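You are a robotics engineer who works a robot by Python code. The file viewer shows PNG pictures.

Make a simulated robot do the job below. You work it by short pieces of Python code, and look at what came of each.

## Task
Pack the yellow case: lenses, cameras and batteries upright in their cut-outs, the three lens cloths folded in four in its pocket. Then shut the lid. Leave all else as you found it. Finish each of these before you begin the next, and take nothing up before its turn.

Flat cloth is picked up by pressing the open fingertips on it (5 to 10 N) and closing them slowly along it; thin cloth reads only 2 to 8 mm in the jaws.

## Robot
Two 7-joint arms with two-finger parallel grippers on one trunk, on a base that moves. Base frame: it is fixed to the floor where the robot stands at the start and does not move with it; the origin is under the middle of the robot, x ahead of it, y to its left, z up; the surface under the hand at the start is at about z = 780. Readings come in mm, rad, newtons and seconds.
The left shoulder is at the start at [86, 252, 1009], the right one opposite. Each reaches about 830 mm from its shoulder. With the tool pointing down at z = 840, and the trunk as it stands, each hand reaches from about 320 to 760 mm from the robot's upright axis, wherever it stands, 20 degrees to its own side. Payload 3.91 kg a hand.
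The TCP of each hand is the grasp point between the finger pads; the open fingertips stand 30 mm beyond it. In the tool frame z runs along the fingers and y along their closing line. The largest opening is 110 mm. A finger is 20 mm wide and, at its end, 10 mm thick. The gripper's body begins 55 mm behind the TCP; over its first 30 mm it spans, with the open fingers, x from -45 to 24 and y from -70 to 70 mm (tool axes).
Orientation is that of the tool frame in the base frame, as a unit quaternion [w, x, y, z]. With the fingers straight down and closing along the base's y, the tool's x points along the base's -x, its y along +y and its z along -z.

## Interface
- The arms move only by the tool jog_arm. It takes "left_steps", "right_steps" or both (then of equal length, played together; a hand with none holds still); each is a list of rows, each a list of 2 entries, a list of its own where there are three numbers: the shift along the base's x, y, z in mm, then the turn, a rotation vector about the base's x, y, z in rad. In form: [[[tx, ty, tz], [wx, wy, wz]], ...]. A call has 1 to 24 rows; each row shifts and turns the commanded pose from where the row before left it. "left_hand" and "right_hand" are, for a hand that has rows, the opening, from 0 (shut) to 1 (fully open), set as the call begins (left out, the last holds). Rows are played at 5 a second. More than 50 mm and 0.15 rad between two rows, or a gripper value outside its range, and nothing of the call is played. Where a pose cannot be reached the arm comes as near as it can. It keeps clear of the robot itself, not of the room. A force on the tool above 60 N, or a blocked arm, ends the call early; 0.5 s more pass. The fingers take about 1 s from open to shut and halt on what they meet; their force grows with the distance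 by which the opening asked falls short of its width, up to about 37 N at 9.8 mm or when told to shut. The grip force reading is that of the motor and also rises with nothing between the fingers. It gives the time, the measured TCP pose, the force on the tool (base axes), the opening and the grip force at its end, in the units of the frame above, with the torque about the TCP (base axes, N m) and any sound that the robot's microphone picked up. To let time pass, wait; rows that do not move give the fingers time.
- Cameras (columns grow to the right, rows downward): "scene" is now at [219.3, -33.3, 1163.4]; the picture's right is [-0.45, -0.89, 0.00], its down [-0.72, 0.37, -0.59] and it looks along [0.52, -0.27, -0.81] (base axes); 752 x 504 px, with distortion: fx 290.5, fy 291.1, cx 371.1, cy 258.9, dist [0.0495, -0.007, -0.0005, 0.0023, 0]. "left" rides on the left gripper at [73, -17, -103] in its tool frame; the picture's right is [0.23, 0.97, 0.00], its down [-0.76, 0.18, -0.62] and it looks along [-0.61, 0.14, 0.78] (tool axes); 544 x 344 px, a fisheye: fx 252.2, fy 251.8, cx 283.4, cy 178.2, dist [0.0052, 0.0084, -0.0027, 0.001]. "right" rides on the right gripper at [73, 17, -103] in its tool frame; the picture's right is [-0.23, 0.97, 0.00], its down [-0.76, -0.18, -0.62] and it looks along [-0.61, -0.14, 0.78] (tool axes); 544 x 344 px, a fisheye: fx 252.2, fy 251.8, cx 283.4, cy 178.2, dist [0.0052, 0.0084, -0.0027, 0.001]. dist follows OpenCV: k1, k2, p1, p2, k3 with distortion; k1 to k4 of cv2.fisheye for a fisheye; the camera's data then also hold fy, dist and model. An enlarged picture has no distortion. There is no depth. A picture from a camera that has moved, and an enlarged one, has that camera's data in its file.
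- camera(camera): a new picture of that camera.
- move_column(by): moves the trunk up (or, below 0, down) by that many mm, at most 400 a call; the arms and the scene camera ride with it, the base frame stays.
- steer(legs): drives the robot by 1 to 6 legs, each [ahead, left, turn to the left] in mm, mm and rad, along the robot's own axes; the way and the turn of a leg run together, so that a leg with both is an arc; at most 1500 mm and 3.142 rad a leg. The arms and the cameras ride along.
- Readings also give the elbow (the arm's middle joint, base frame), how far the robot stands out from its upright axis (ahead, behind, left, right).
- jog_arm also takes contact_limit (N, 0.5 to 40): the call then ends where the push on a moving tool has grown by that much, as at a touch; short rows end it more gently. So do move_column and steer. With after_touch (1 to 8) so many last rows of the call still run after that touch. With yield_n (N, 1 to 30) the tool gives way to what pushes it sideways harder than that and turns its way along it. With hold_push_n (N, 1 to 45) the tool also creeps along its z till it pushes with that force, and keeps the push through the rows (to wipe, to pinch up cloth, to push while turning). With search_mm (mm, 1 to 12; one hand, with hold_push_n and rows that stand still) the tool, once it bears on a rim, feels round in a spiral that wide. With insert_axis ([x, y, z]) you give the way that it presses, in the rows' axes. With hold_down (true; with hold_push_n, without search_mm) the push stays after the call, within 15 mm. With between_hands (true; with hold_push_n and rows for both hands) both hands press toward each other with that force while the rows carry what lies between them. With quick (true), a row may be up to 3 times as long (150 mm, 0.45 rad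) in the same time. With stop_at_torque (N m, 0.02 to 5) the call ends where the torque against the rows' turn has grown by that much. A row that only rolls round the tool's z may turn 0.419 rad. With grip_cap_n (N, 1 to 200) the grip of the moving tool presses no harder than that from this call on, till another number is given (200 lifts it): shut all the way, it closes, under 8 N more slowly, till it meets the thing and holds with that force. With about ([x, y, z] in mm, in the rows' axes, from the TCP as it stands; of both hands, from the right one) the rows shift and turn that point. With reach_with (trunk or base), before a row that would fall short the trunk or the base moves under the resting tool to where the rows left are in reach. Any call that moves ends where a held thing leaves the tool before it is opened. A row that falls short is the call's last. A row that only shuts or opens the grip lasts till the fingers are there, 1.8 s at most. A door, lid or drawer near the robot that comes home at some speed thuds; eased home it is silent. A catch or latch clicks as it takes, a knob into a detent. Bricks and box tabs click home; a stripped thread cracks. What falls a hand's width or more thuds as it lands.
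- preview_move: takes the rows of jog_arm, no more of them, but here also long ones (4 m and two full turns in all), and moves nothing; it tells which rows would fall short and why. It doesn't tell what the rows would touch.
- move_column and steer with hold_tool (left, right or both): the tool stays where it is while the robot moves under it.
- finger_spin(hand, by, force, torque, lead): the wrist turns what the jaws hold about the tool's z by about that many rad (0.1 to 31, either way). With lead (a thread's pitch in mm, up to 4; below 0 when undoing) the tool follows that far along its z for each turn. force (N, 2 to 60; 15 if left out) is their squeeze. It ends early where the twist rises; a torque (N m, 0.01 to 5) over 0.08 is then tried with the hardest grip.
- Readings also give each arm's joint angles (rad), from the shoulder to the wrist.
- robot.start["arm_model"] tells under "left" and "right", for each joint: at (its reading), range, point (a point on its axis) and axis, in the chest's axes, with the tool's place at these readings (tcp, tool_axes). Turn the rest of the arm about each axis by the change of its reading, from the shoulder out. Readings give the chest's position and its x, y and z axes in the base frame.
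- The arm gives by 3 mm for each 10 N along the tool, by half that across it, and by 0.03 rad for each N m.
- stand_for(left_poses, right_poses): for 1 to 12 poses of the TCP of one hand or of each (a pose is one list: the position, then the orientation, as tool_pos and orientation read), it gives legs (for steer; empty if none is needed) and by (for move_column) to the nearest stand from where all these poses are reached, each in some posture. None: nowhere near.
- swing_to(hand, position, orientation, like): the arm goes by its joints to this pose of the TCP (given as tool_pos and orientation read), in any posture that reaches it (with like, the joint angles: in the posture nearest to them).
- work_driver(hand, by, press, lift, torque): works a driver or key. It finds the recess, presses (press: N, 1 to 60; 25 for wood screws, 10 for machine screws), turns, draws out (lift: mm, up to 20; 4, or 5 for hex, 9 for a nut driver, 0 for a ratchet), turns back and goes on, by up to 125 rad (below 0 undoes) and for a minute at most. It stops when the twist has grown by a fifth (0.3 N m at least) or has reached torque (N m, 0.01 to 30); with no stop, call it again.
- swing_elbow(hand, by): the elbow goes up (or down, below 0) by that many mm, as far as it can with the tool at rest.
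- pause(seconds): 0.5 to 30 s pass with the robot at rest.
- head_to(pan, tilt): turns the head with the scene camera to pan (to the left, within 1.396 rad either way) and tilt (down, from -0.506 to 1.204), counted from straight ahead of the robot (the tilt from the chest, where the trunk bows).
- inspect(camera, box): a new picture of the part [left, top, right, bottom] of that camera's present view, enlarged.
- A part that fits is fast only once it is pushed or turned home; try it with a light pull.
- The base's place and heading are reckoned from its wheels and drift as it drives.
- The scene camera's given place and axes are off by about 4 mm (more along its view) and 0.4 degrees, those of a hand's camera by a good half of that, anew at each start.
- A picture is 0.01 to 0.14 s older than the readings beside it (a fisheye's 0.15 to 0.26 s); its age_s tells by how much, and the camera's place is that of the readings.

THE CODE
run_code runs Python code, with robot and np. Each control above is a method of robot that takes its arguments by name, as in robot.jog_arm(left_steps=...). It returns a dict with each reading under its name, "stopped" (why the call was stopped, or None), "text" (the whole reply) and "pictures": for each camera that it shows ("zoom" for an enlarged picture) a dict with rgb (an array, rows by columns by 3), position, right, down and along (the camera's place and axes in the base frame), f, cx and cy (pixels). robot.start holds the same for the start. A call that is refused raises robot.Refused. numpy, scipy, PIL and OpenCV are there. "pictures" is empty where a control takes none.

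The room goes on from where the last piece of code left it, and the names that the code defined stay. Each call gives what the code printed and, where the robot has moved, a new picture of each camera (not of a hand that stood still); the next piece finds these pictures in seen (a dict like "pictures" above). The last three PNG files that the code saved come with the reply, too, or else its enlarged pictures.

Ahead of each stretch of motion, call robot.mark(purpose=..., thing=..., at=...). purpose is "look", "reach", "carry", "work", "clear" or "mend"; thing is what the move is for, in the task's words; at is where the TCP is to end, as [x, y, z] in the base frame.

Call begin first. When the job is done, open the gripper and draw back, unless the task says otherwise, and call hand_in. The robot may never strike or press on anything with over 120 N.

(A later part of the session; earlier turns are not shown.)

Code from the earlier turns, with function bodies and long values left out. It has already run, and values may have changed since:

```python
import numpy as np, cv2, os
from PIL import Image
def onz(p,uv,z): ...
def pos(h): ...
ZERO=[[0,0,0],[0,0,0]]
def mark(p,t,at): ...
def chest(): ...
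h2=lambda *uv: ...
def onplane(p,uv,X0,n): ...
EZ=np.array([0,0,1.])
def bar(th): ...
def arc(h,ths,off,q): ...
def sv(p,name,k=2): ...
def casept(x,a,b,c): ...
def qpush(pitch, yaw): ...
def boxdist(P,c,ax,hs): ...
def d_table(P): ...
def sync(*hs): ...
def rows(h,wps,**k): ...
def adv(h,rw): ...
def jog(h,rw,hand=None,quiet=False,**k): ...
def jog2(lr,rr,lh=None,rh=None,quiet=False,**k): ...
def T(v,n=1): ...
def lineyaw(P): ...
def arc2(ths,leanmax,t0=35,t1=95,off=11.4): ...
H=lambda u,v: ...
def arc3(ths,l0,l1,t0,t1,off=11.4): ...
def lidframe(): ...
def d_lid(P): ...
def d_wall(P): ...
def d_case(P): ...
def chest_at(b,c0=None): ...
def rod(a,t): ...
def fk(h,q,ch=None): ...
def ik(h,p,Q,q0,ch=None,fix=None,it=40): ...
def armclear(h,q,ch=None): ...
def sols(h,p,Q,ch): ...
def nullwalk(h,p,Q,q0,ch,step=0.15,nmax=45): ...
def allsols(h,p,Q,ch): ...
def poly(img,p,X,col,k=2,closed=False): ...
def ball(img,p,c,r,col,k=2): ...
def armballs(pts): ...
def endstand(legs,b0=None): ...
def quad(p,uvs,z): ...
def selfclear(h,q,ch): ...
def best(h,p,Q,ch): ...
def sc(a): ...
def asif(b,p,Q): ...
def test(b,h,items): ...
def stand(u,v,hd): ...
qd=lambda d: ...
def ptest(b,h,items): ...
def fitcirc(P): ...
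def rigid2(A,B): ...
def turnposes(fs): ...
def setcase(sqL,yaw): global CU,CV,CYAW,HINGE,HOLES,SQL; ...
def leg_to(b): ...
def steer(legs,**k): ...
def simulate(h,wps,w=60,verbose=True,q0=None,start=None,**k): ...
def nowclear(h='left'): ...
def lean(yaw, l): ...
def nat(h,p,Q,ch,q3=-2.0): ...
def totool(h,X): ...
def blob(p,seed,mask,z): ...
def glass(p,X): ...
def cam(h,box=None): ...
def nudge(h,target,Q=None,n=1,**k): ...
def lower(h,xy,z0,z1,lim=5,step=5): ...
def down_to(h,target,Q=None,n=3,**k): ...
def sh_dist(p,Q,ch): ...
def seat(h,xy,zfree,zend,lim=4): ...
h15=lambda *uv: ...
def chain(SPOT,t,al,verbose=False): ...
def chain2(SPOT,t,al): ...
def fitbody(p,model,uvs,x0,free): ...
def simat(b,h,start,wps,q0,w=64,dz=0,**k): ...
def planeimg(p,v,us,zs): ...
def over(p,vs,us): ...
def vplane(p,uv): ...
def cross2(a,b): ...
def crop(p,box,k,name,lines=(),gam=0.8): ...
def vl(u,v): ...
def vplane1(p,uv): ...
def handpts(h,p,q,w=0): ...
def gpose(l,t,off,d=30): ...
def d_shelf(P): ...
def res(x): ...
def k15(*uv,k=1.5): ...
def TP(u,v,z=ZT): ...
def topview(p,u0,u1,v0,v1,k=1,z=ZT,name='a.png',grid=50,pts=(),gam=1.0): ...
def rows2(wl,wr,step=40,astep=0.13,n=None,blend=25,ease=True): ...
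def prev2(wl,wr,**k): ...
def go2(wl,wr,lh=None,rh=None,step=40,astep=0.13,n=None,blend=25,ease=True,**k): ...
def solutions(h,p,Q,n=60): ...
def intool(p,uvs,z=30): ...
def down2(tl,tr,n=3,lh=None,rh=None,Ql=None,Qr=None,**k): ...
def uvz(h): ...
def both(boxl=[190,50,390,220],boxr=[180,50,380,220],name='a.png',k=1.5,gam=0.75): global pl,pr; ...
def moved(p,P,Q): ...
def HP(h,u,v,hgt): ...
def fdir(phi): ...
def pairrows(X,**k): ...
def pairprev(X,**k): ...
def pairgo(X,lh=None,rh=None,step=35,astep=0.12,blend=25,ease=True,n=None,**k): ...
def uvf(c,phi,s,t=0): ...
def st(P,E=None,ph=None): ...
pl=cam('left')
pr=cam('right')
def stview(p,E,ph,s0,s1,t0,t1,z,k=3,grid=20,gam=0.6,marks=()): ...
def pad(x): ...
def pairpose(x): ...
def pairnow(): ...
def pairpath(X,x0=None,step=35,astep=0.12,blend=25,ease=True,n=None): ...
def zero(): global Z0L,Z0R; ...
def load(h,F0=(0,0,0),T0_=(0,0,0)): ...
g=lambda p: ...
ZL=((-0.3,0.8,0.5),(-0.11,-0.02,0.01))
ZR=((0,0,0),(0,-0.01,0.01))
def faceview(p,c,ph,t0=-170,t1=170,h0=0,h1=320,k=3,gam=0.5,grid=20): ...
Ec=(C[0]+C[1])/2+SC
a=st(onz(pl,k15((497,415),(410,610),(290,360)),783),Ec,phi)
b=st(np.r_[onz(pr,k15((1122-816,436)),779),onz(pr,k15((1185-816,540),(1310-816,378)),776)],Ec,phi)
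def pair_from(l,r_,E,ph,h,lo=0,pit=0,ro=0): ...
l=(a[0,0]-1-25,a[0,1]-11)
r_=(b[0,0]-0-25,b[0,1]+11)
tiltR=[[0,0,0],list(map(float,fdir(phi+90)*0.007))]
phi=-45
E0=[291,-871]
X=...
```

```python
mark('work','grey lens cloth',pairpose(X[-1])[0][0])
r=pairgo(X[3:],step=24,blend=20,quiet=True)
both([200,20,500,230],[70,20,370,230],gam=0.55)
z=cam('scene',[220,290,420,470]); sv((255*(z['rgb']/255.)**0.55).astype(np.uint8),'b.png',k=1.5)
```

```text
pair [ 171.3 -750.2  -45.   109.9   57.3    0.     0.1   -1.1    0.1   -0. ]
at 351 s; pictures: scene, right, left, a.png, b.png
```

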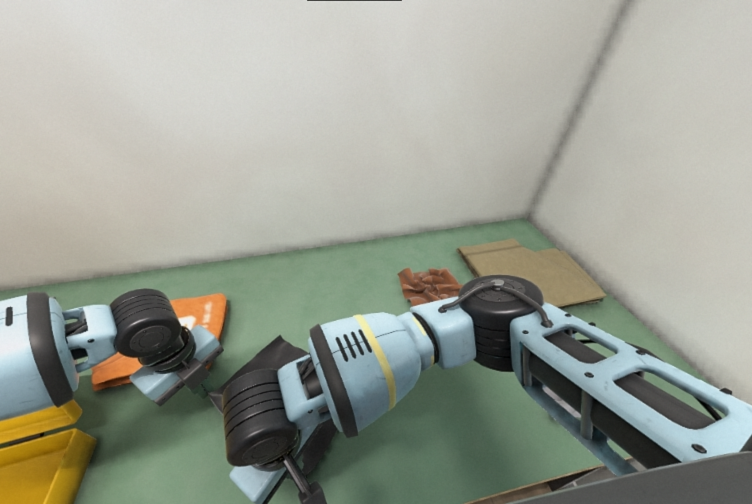

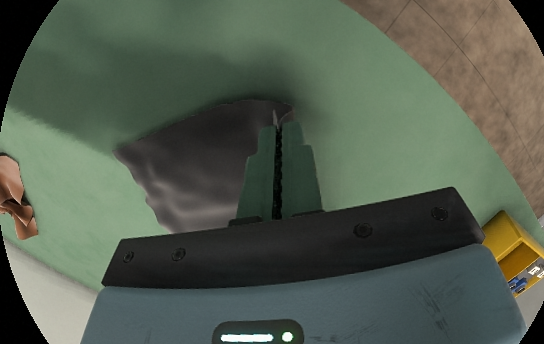

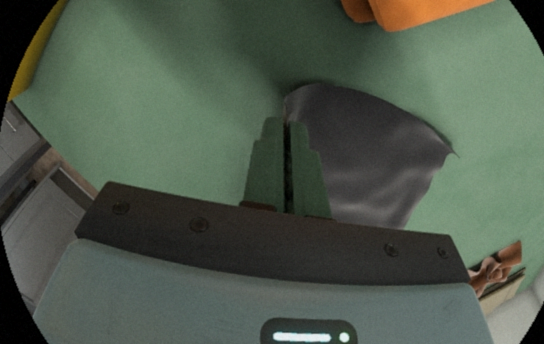

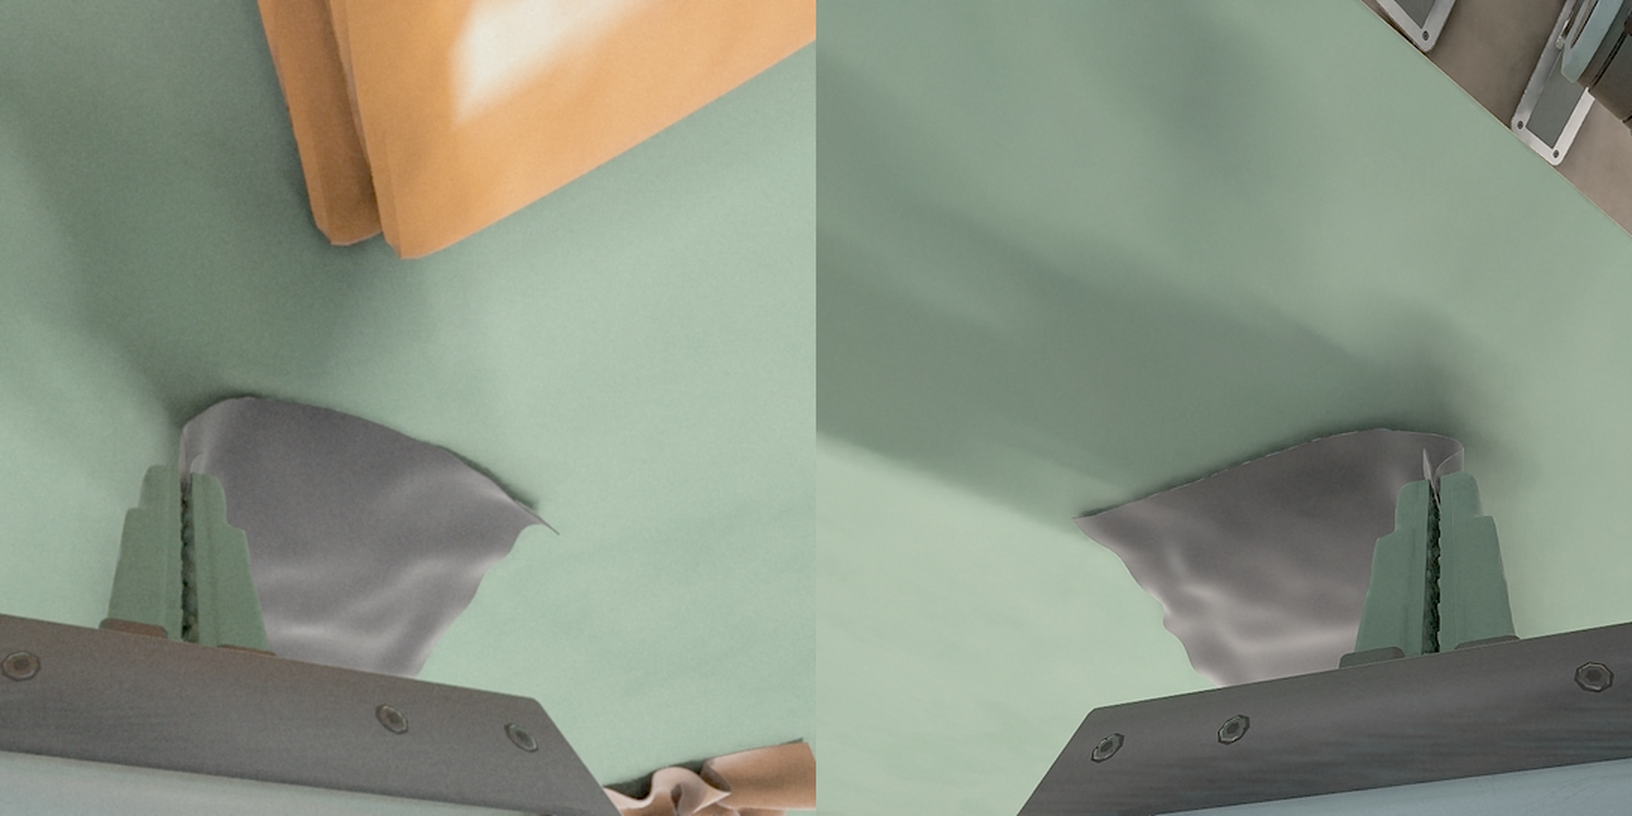

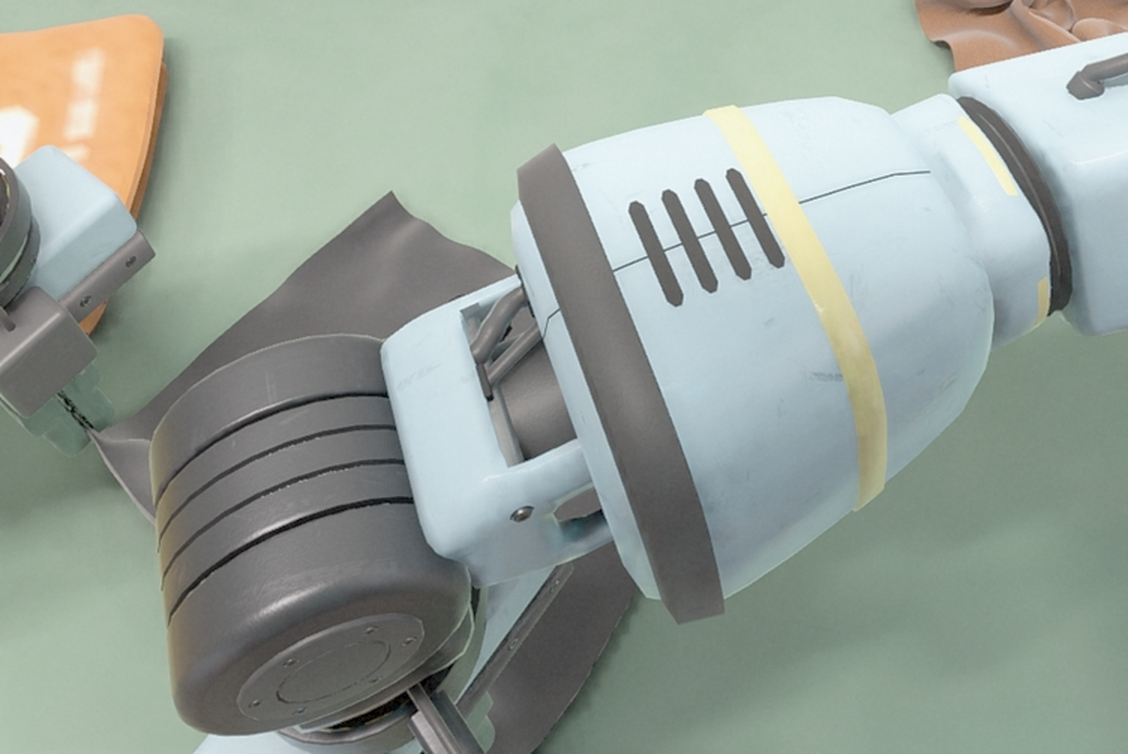

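```python
a=st(np.r_[onz(pl,k15((558,533)),792),onz(pl,k15((520,532),(480,585),(422,672),(420,438),(300,400)),784)]); b=st(onz(pr,k15((1073-816,518),(1130-816,570),(1178-816,640),(1215-816,685),(1200-816,475),(1330-816,435)),778))
print(a.tolist()); print(b.tolist()); print(st(pos('left')),st(pos('right')))
```

```text
[[14.5, 106.2], [4.7, 99.2], [6.9, 64.8], [16.3, -7.3], [-69.7, 131.0], [-125.8, 134.4]]
[[6.3, -114.0], [0.1, -80.9], [6.0, -29.6], [7.0, 12.5], [-63.5, -119.7], [-126.0, -123.2]]
[[-170.2  110.7]] [[-169.9 -109.2]]
at 351 s; pictures: none, as the robot has not moved
```

```python
X=[uvf(E0,phi,-128,1)+[phi,109.5,62],uvf(E0,phi,-85,3)+[phi,109.5,47],uvf(E0,phi,-46,3)+[phi,109.5,20],uvf(E0,phi,-51,3)+[phi,109.5,6]]
mark('work','grey lens cloth',pairpose(X[-1])[0][0])
r=pairgo(X,step=18,blend=8,quiet=True)
r=jog2([ZERO]*3,[ZERO]*3,hold_push_n=4,quiet=True); load('left',*ZL); load('right',*ZR); print(pairnow().round(1))
both([170,30,420,230],[150,30,400,230],gam=0.5)
```

```text
pair [ 258.1 -832.6  -45.1  109.9    4.8   -0.    -0.    -0.7   -0.3   -0.1]
left push 0.3 centre of load in tool x,y 253.4 -36.5 uvz [ 334.8 -754.5  815.1] w 2.0 g 22.5
right push 2.3 centre of load in tool x,y -12.8 -3.8 uvz [ 180.  -909.8  806.1] w 2.0 g 21.5
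[ 257.3 -832.1  -45.   109.6    2.4    0.     0.1    0.5   -0.    -0. ]
at 354 s; pictures: scene, right, left, a.png
```

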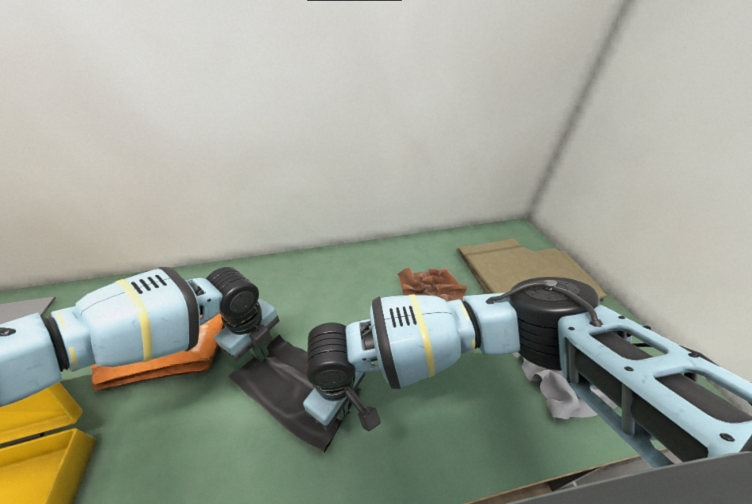

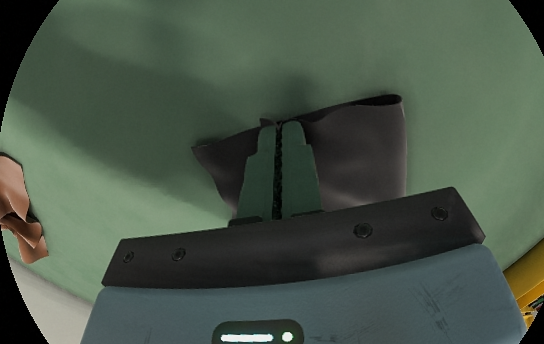

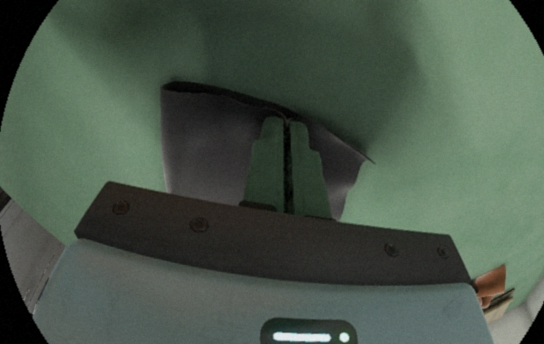

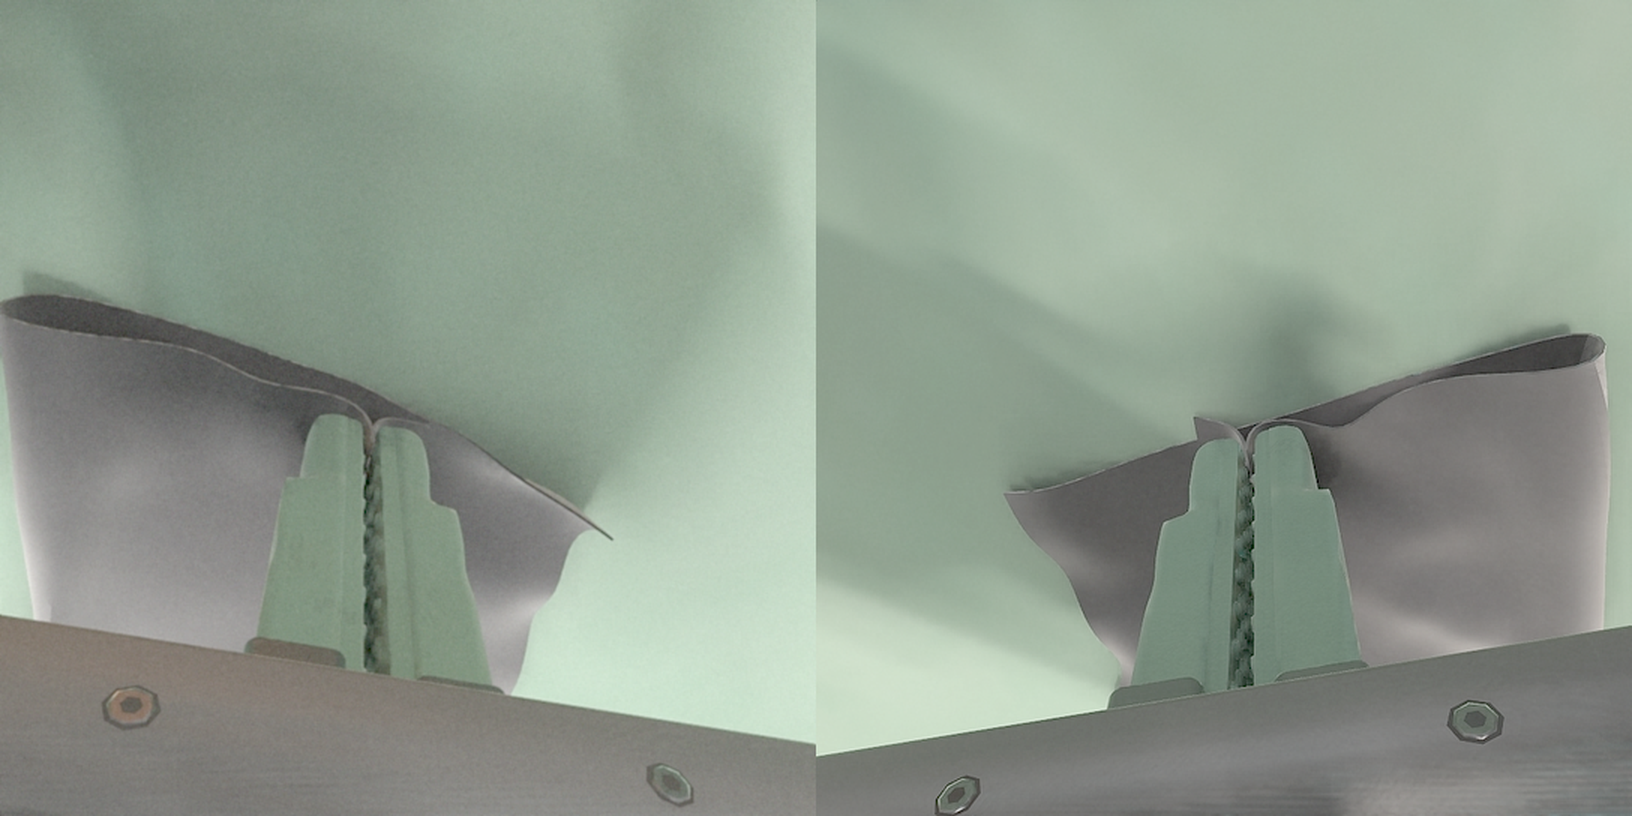

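```python
r=jog2([[[0,0,-2.],[0,0,0]],ZERO,ZERO],[ZERO]*3,hold_push_n=5,quiet=True); load('left',*ZL); load('right',*ZR)
rw=T(fdir(phi)*17,2)+[ZERO]
r=jog2(rw,rw,lh=37/110,rh=37/110,hold_push_n=5,quiet=True); load('left',*ZL); load('right',*ZR); print(pairnow().round(1))
both([170,30,420,230],[150,30,400,230],gam=0.5)
```

```text
left push 1.7 centre of load in tool x,y 0.5 -16.3 uvz [ 334.7 -754.8  811.2] w 2.0 g 23.2
right push 4.3 centre of load in tool x,y -9.6 1.9 uvz [ 180.  -909.8  806. ] w 2.0 g 21.6
left push 3.2 centre of load in tool x,y -4.8 17.8 uvz [ 346.3 -765.9  811.2] w 37.0 g 0.1
right push 4.4 centre of load in tool x,y -6.5 -14.5 uvz [ 190.1 -920.1  805.6] w 37.0 g 0.1
[ 268.2 -842.8  -45.   109.9    0.2   -0.2    0.3   -2.9    1.5    0.2]
at 356 s; pictures: scene, right, left, a.png
```

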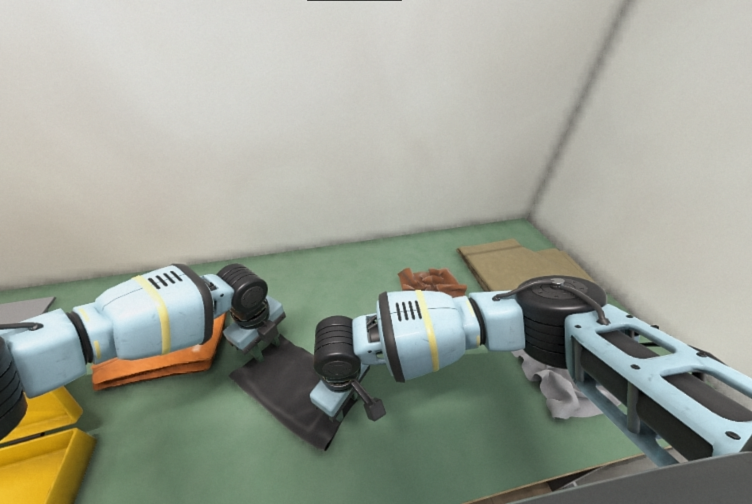

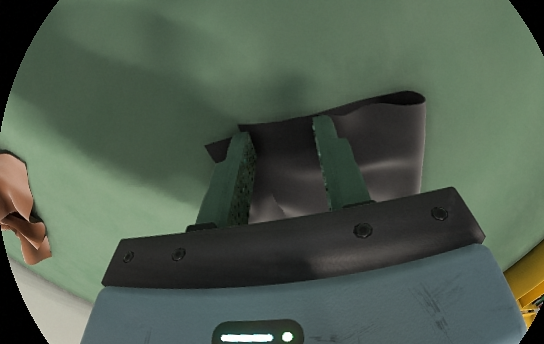

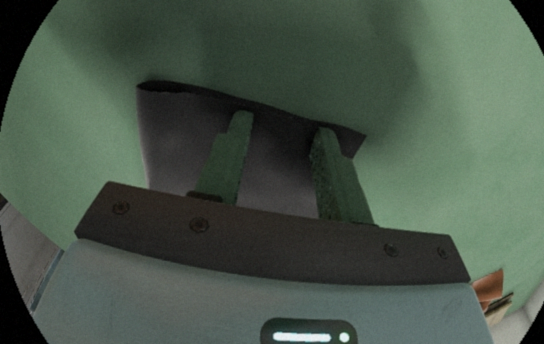

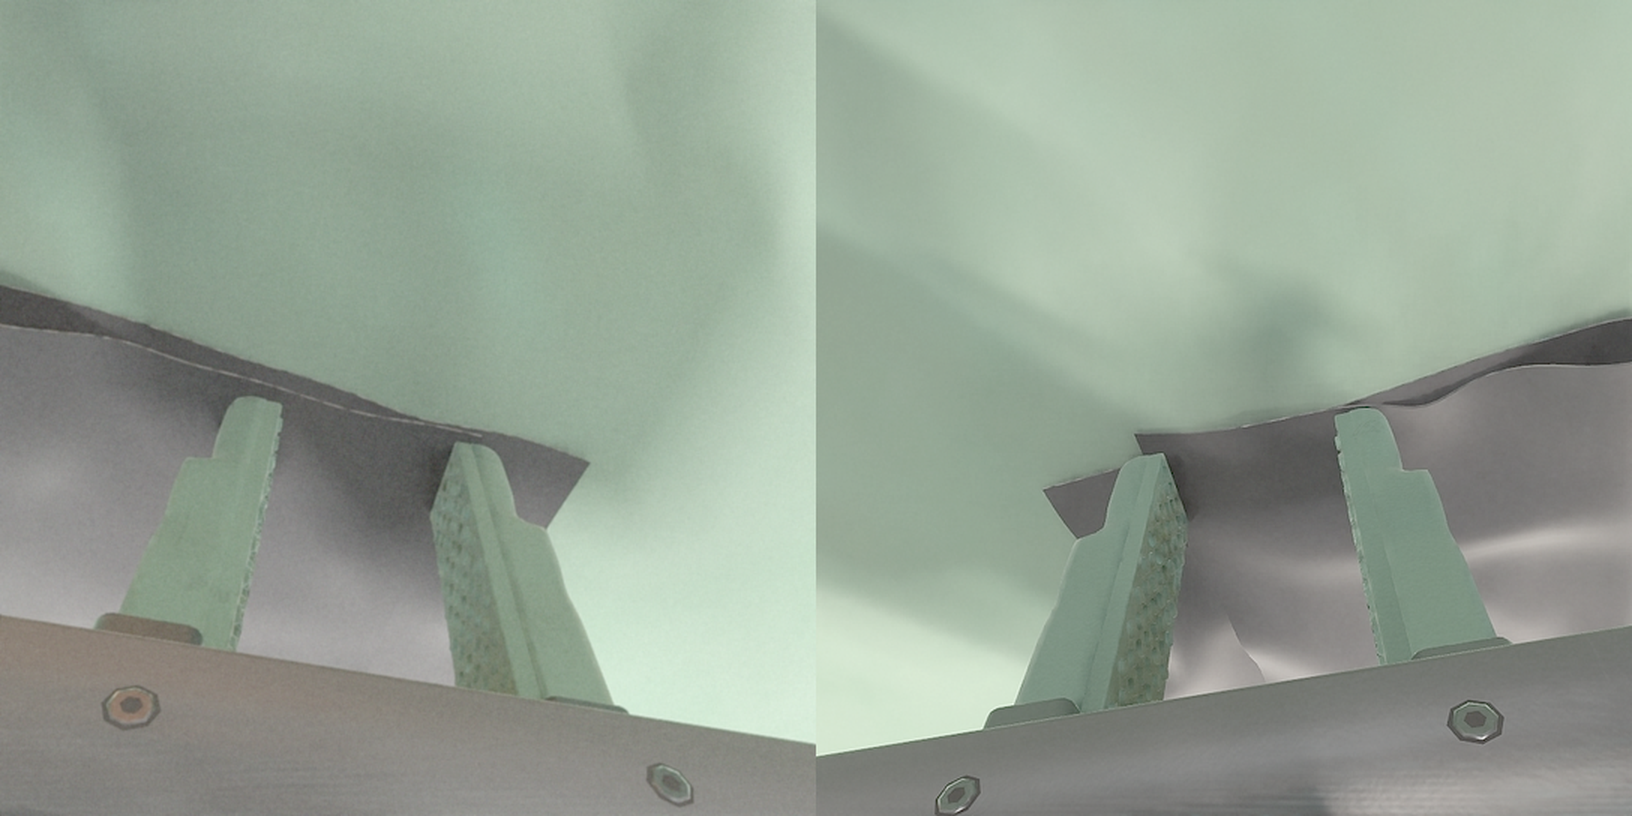

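```python
z=cam('scene',[220,310,380,460]); zl=cam('left',[120,60,400,230]); zr=cam('right',[180,70,440,230])
Image.fromarray(np.vstack([np.hstack([stview(zl,E0,phi,-140,40,0,150,782.5,k=4,gam=0.45),stview(zr,E0,phi,-140,40,-150,0,777,k=4,gam=0.45)]),stview(z,E0,phi,-140,40,-150,150,781,k=4,gam=0.45)])).save('a.png')
```

```text
at 356 s; pictures: a.png
```

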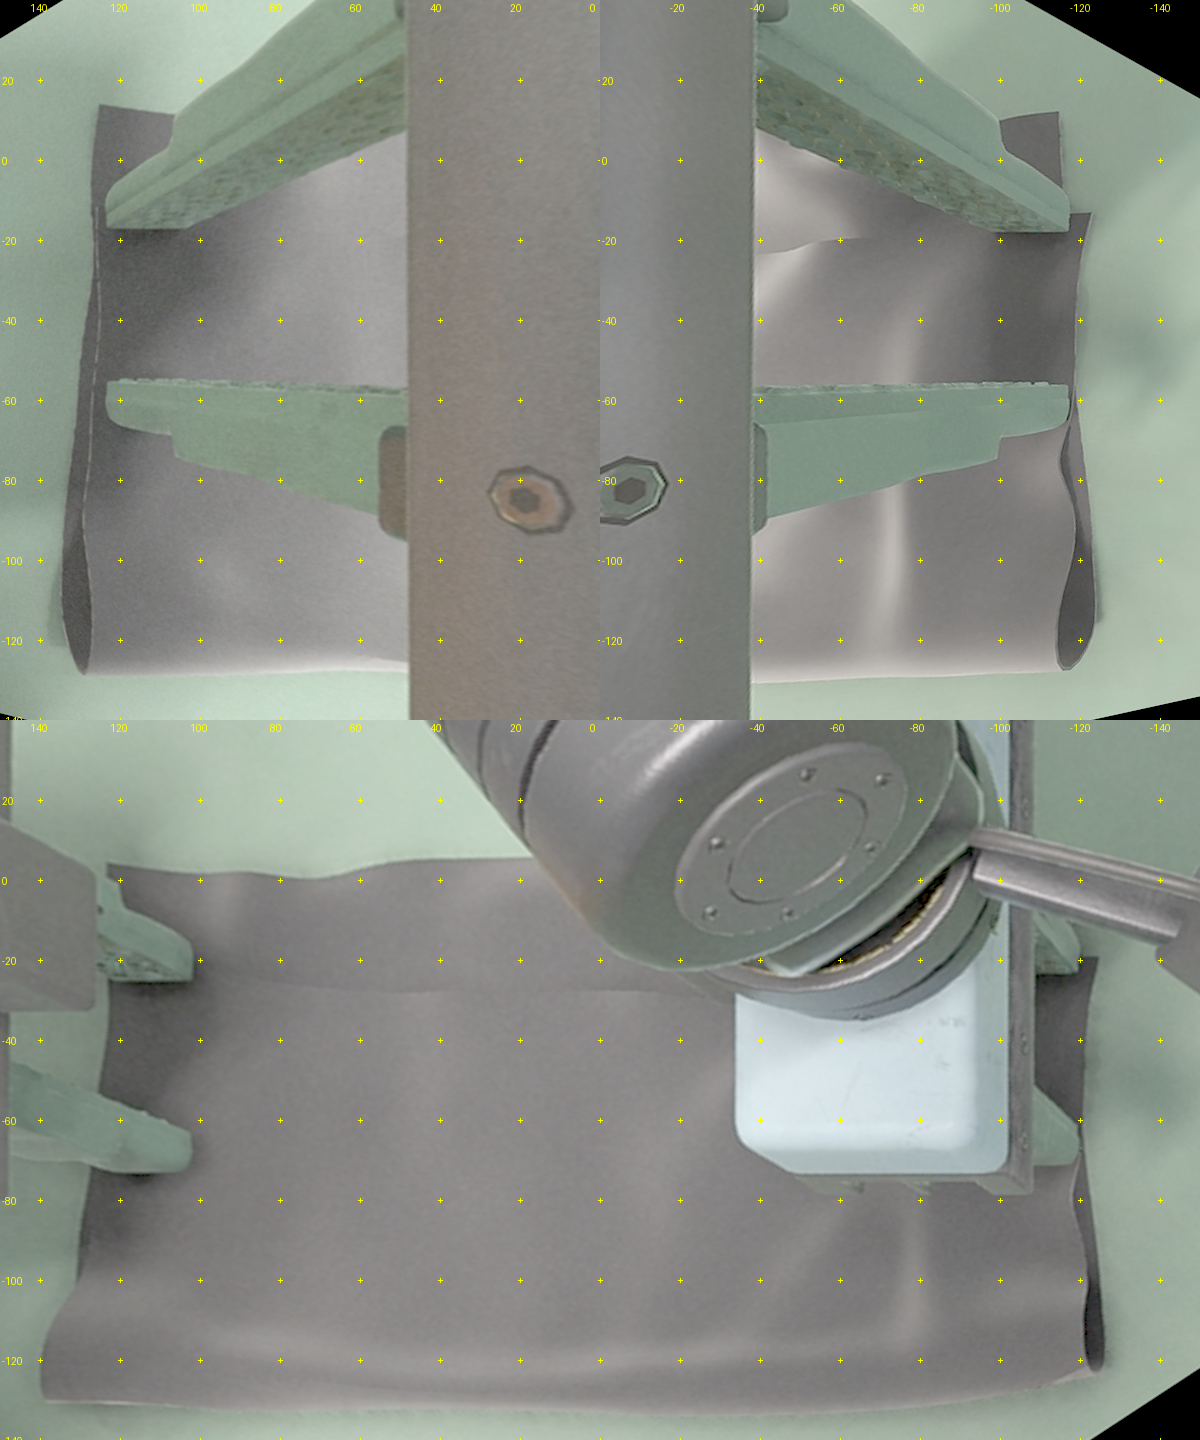

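```python
rw=T(fdir(phi)*18,3)
r=jog2(rw,rw,hold_push_n=3,quiet=True); load('left',*ZL); load('right',*ZR); print(pairnow().round(1))
def look3(s0=-140,s1=40,gam=0.45):
    global z,zl,zr
    z=cam('scene',[220,310,380,460]); zl=cam('left',[120,60,400,230]); zr=cam('right',[180,70,440,230])
    Image.fromarray(np.vstack([np.hstack([stview(zl,E0,phi,s0,s1,0,150,782.5,k=4,gam=gam),stview(zr,E0,phi,s0,s1,-150,0,777,k=4,gam=gam)]),stview(z,E0,phi,s0,s1,-150,150,781,k=4,gam=gam)])).save('a.png')
look3()
```

```text
left push 2.7 centre of load in tool x,y 4.7 13.8 uvz [ 358.9 -779.4  811.4] w 37.0 g 0.1
right push 2.8 centre of load in tool x,y 7.1 -10.5 uvz [ 203.7 -933.6  805.7] w 37.0 g 0.0
[ 281.3 -856.4  -45.   109.5    0.3   -0.3    0.3   -2.8    0.7    0.1]
at 357 s; pictures: scene, right, left, a.png
```

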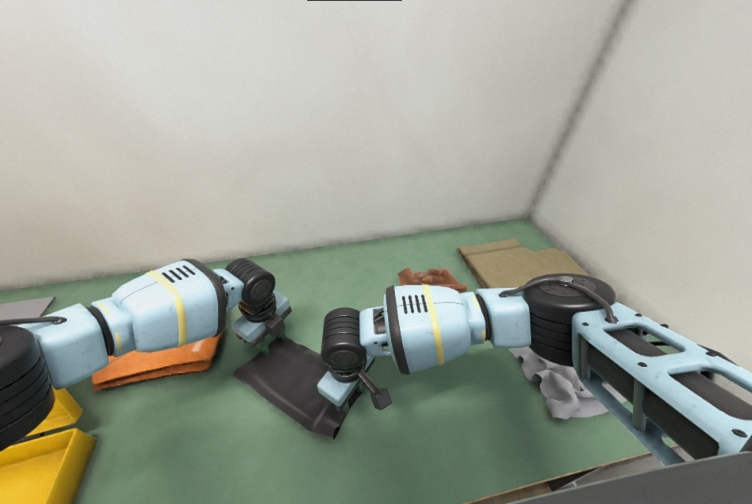

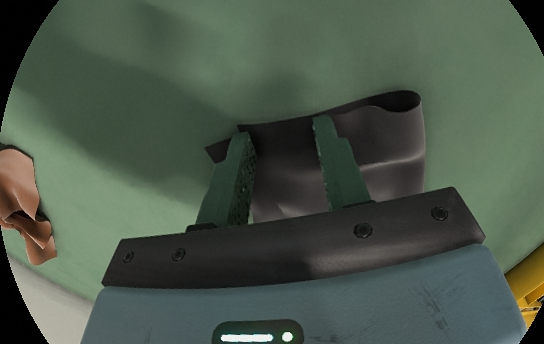

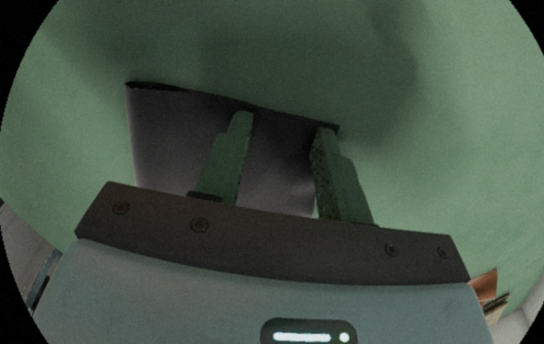

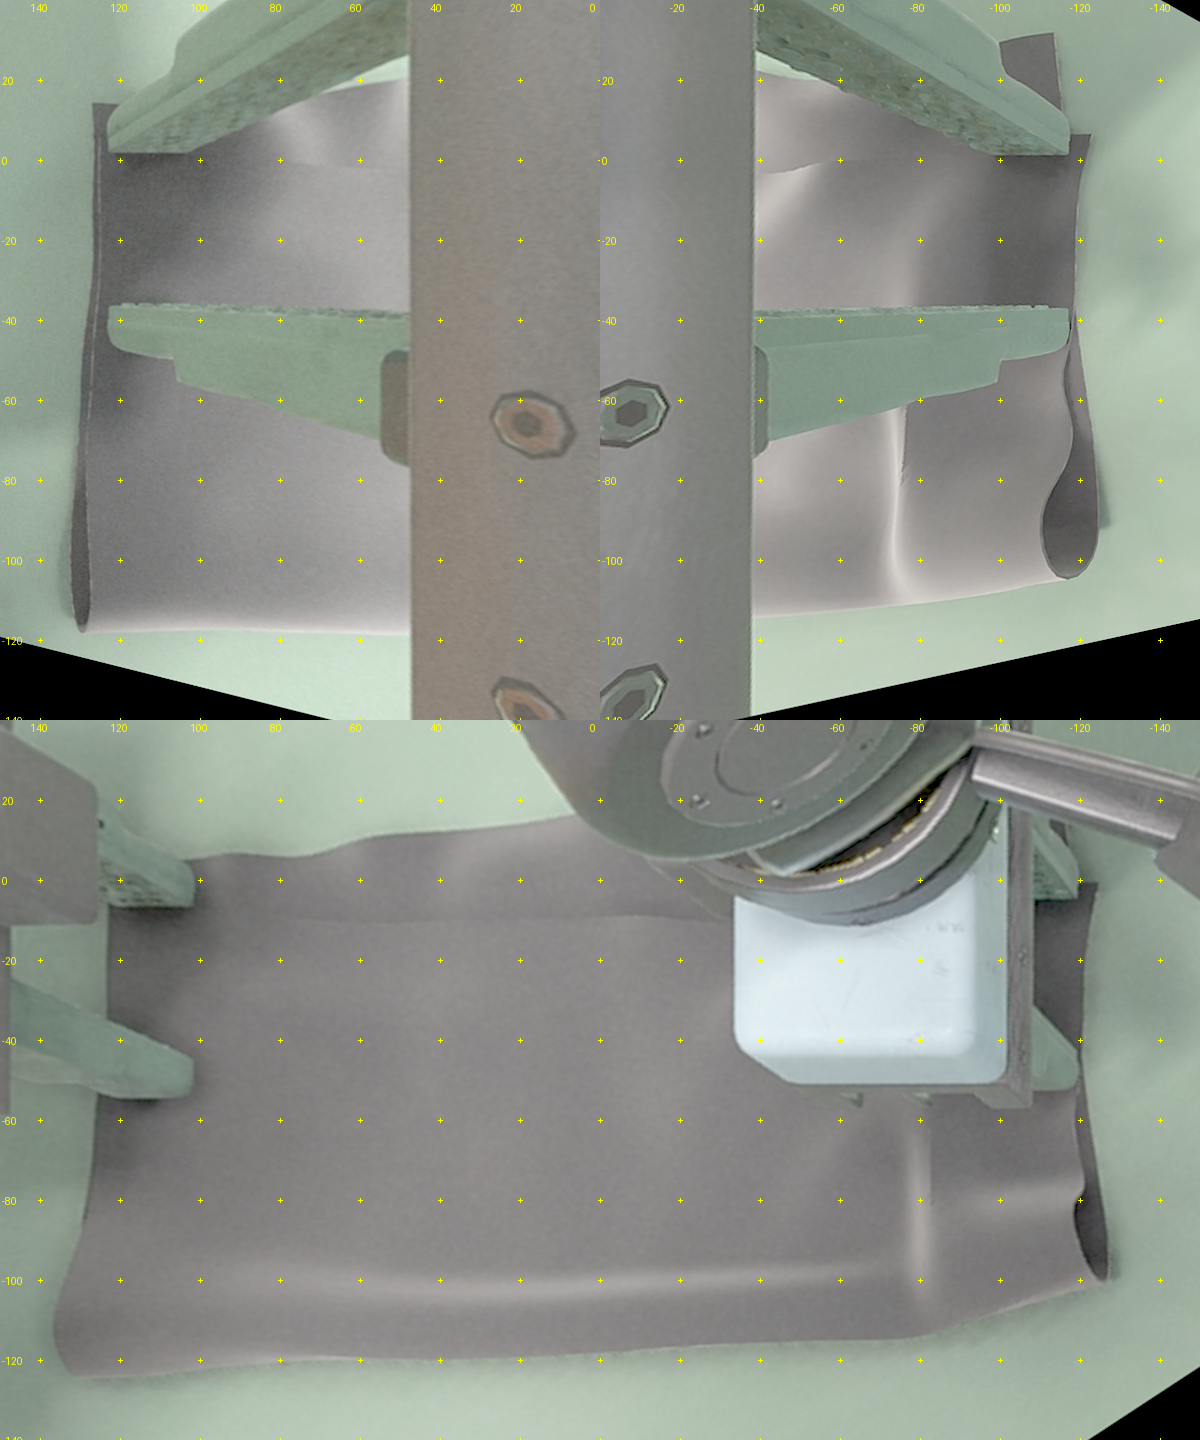

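```python
e=fdir(phi+90)
rw=[[list(map(float,EZ*1.2-fdir(phi)*1.6)),list(map(float,-e*np.radians(3)))]]+T(fdir(phi)*17,3)
r=jog('right',rw,hold_push_n=2,quiet=True); load('right',*ZR); print(pairnow().round(1))
look3(-130,50)
```

```text
right push 0.2 centre of load in tool x,y -30.5 79.4 uvz [ 215.1 -945.8  807.1] w 37.0 g 0.4
[ 287.6 -863.   -45.   109.9    1.    -0.2   -1.3   -4.3  -17.5    0.1]
at 358 s; pictures: scene, right, a.png
```

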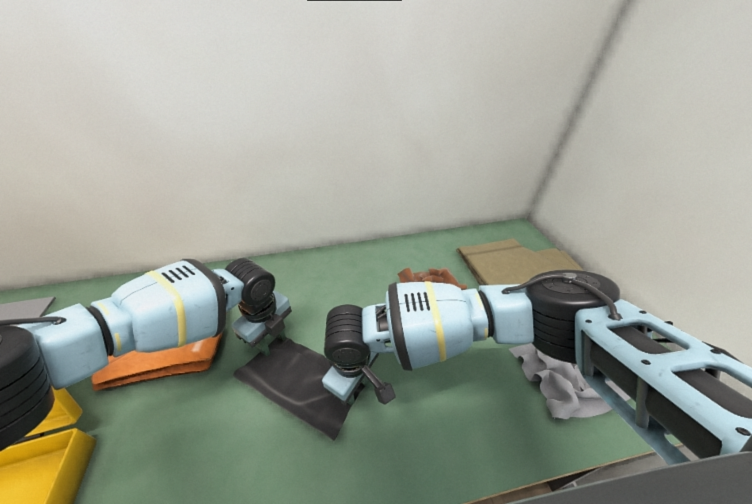

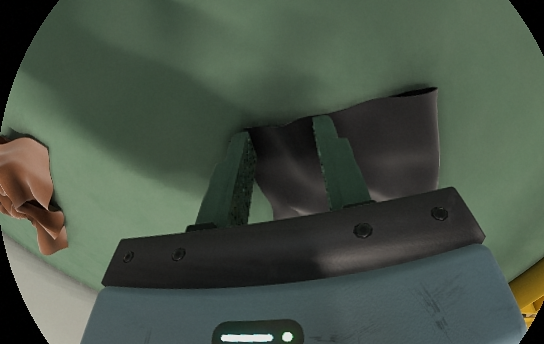

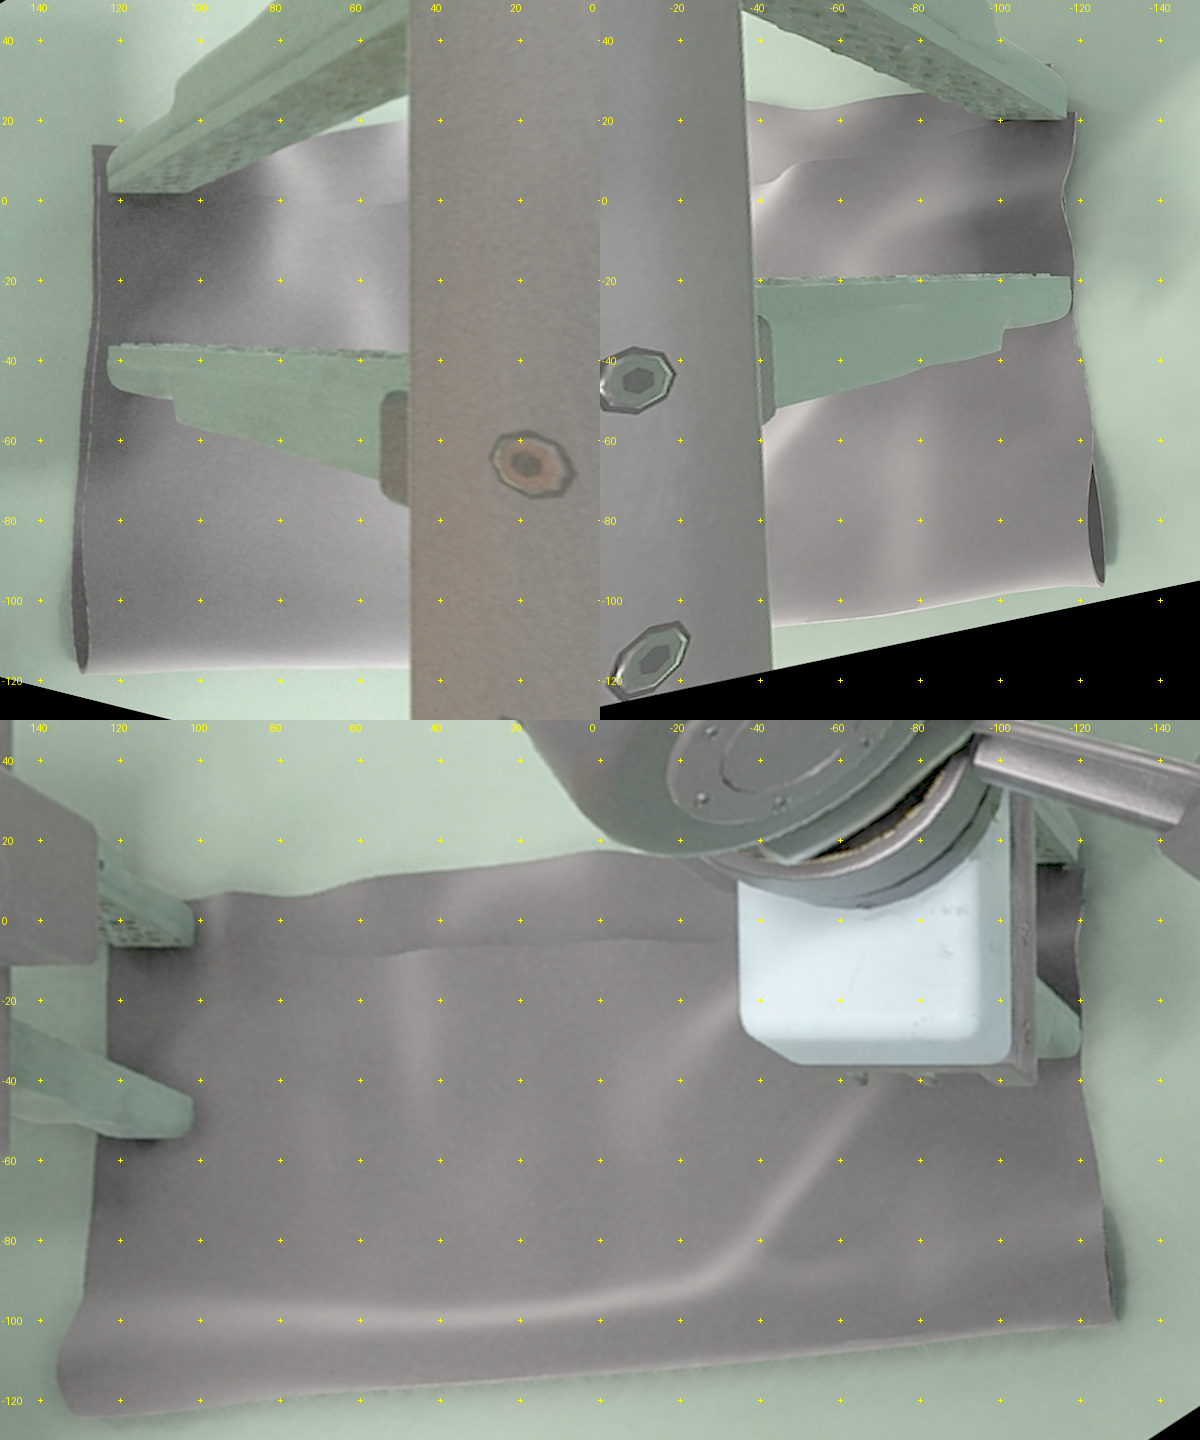

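```python
x=pairnow(); r=jog2([[[0,0,8.],[0,0,0]]],[[[0,0,8.],[0,0,0]]],quiet=True); sync()
mid=uvf(E0,phi,-46,3); phi2=48
X=[list(x[:2])+[phi,109,45],uvf(E0,phi,-35,3)+[0,85,65,2],mid+[phi2,52,45,6,0,0,0,4]]
mark('reach','grey lens cloth',pairpose(mid+[phi2,49,0,6,0,0,0,4])[0][0])
r=pairgo(X,lh=50/110,rh=50/110,step=35,astep=0.14,blend=15,quiet=True)
def look2(s0=-130,s1=50,gam=0.45):
    global zl,zr
    zl=cam('left',[110,30,450,230]); zr=cam('right',[110,40,450,230])
    Image.fromarray(np.vstack([stview(zr,E0,phi,s0,s1,-150,150,777,k=4,gam=gam),stview(zl,E0,phi,s0,s1,-150,150,784,k=4,gam=gam)])).save('a.png')
look2()
```

```text
pair [ 260.9 -836.4   48.    51.3   44.5    6.1   -0.1   -1.3    0.4    4.1]
at 362 s; pictures: scene, right, left, a.png
```

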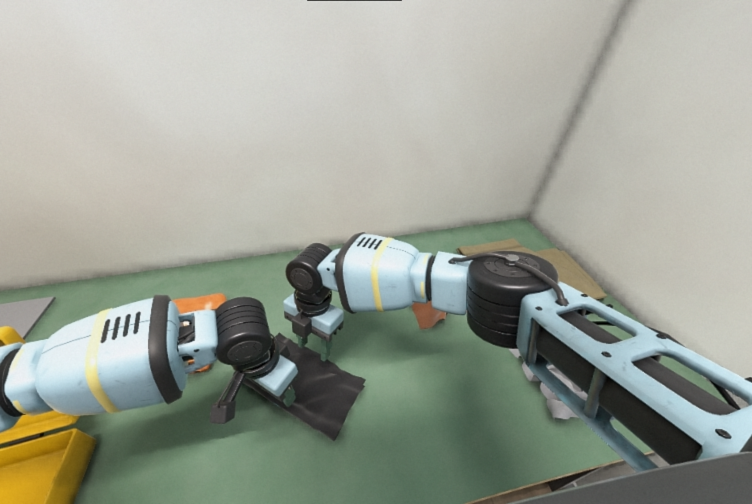

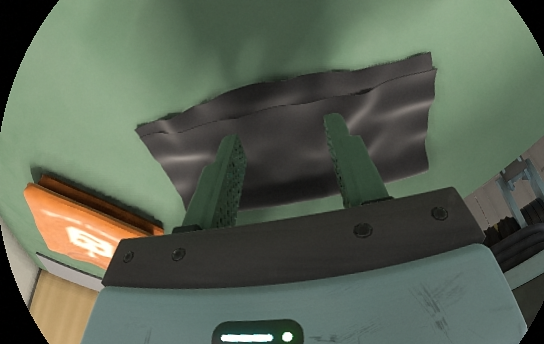

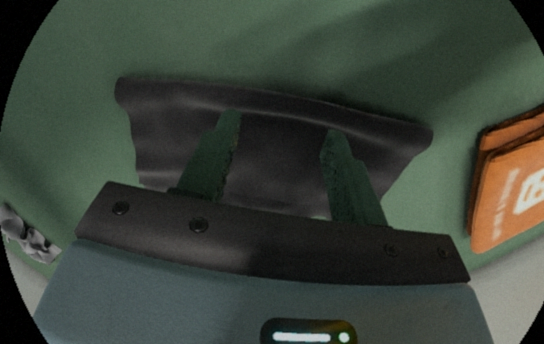

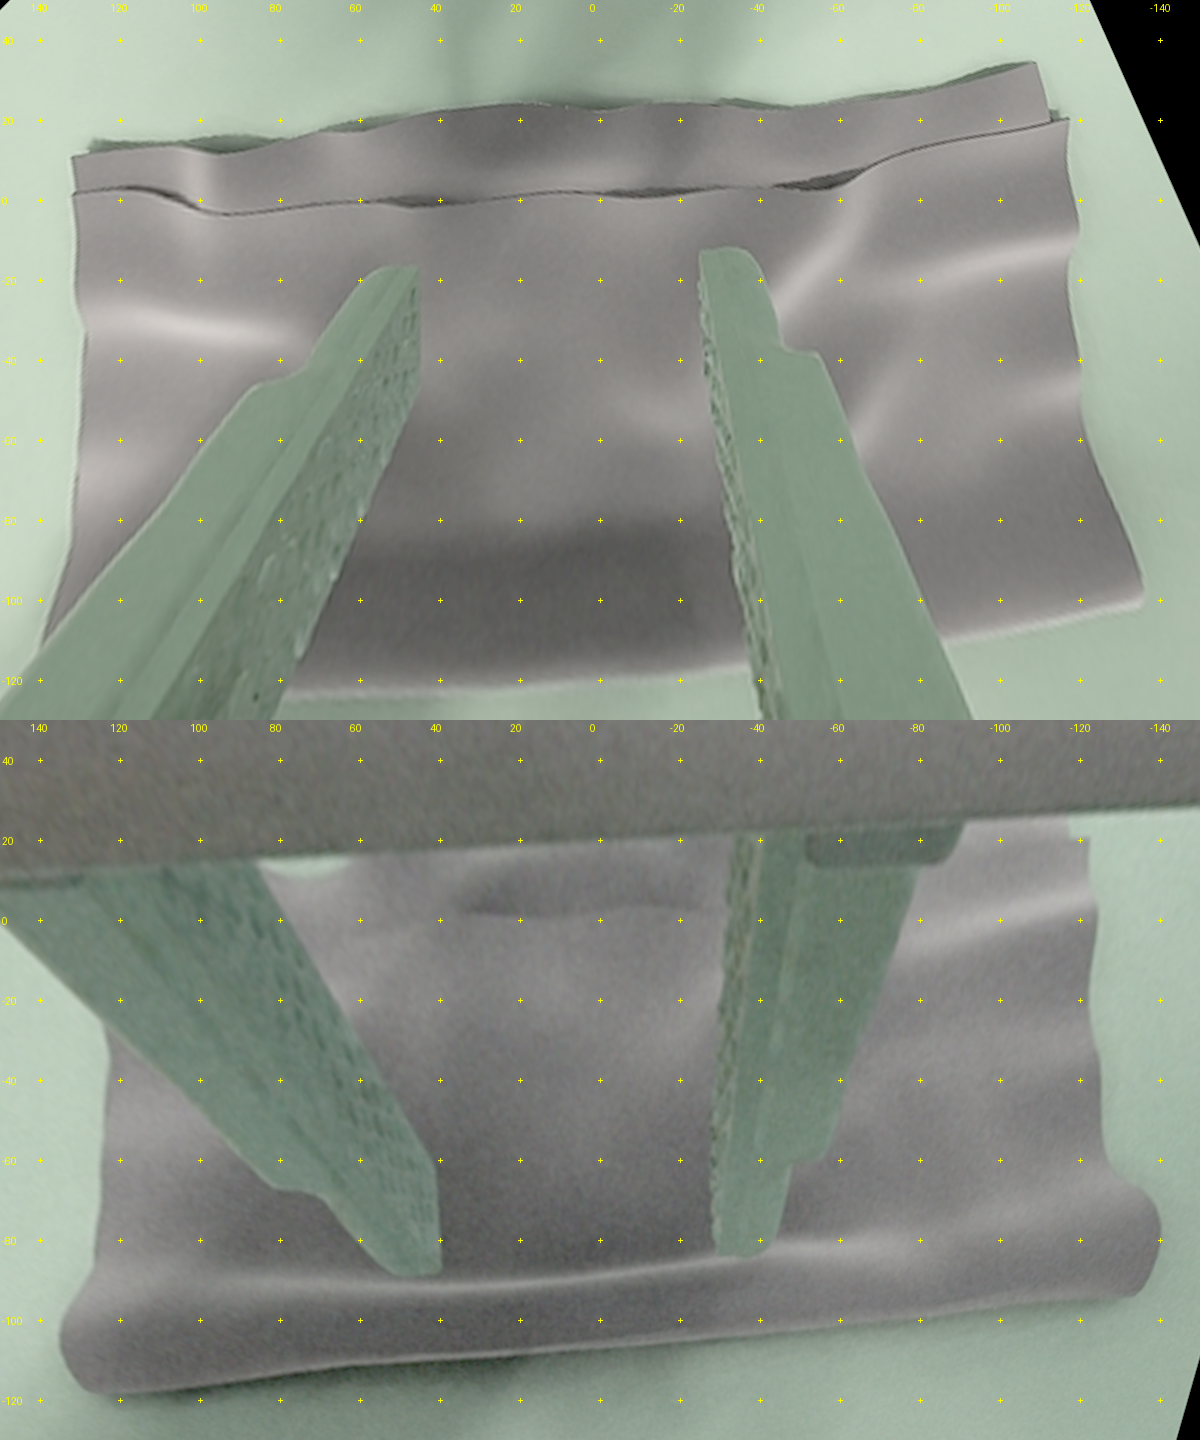

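```python
phi2=49.3; mid=uvf(E0,phi,-47,5)
r=pairgo([mid+[phi2,51.5,25,6,0,0,0,4],mid+[phi2,51.5,7,6,0,0,0,4]],step=20,blend=5,quiet=True)
r=jog2([ZERO]*4,[ZERO]*4,hold_push_n=8,quiet=True); load('left',*ZL); load('right',*ZR); print(pairnow().round(1))
both([170,40,420,230],[150,40,400,230],gam=0.5)
```

```text
pair [ 261.  -834.4   49.3   51.1    7.1    6.1   -0.     0.5   -0.6    4. ]
left push 1.1 centre of load in tool x,y 2.2 22.7 uvz [ 222.  -800.8  811.7] w 50.0 g 0.0
right push 9.6 centre of load in tool x,y 10.0 15.1 uvz [ 303.3 -869.9  804.8] w 50.0 g 0.0
[ 261.1 -834.1   49.4   50.2    0.2    6.     0.1   -2.    -0.6    3.9]
at 365 s; pictures: scene, right, left, a.png
```

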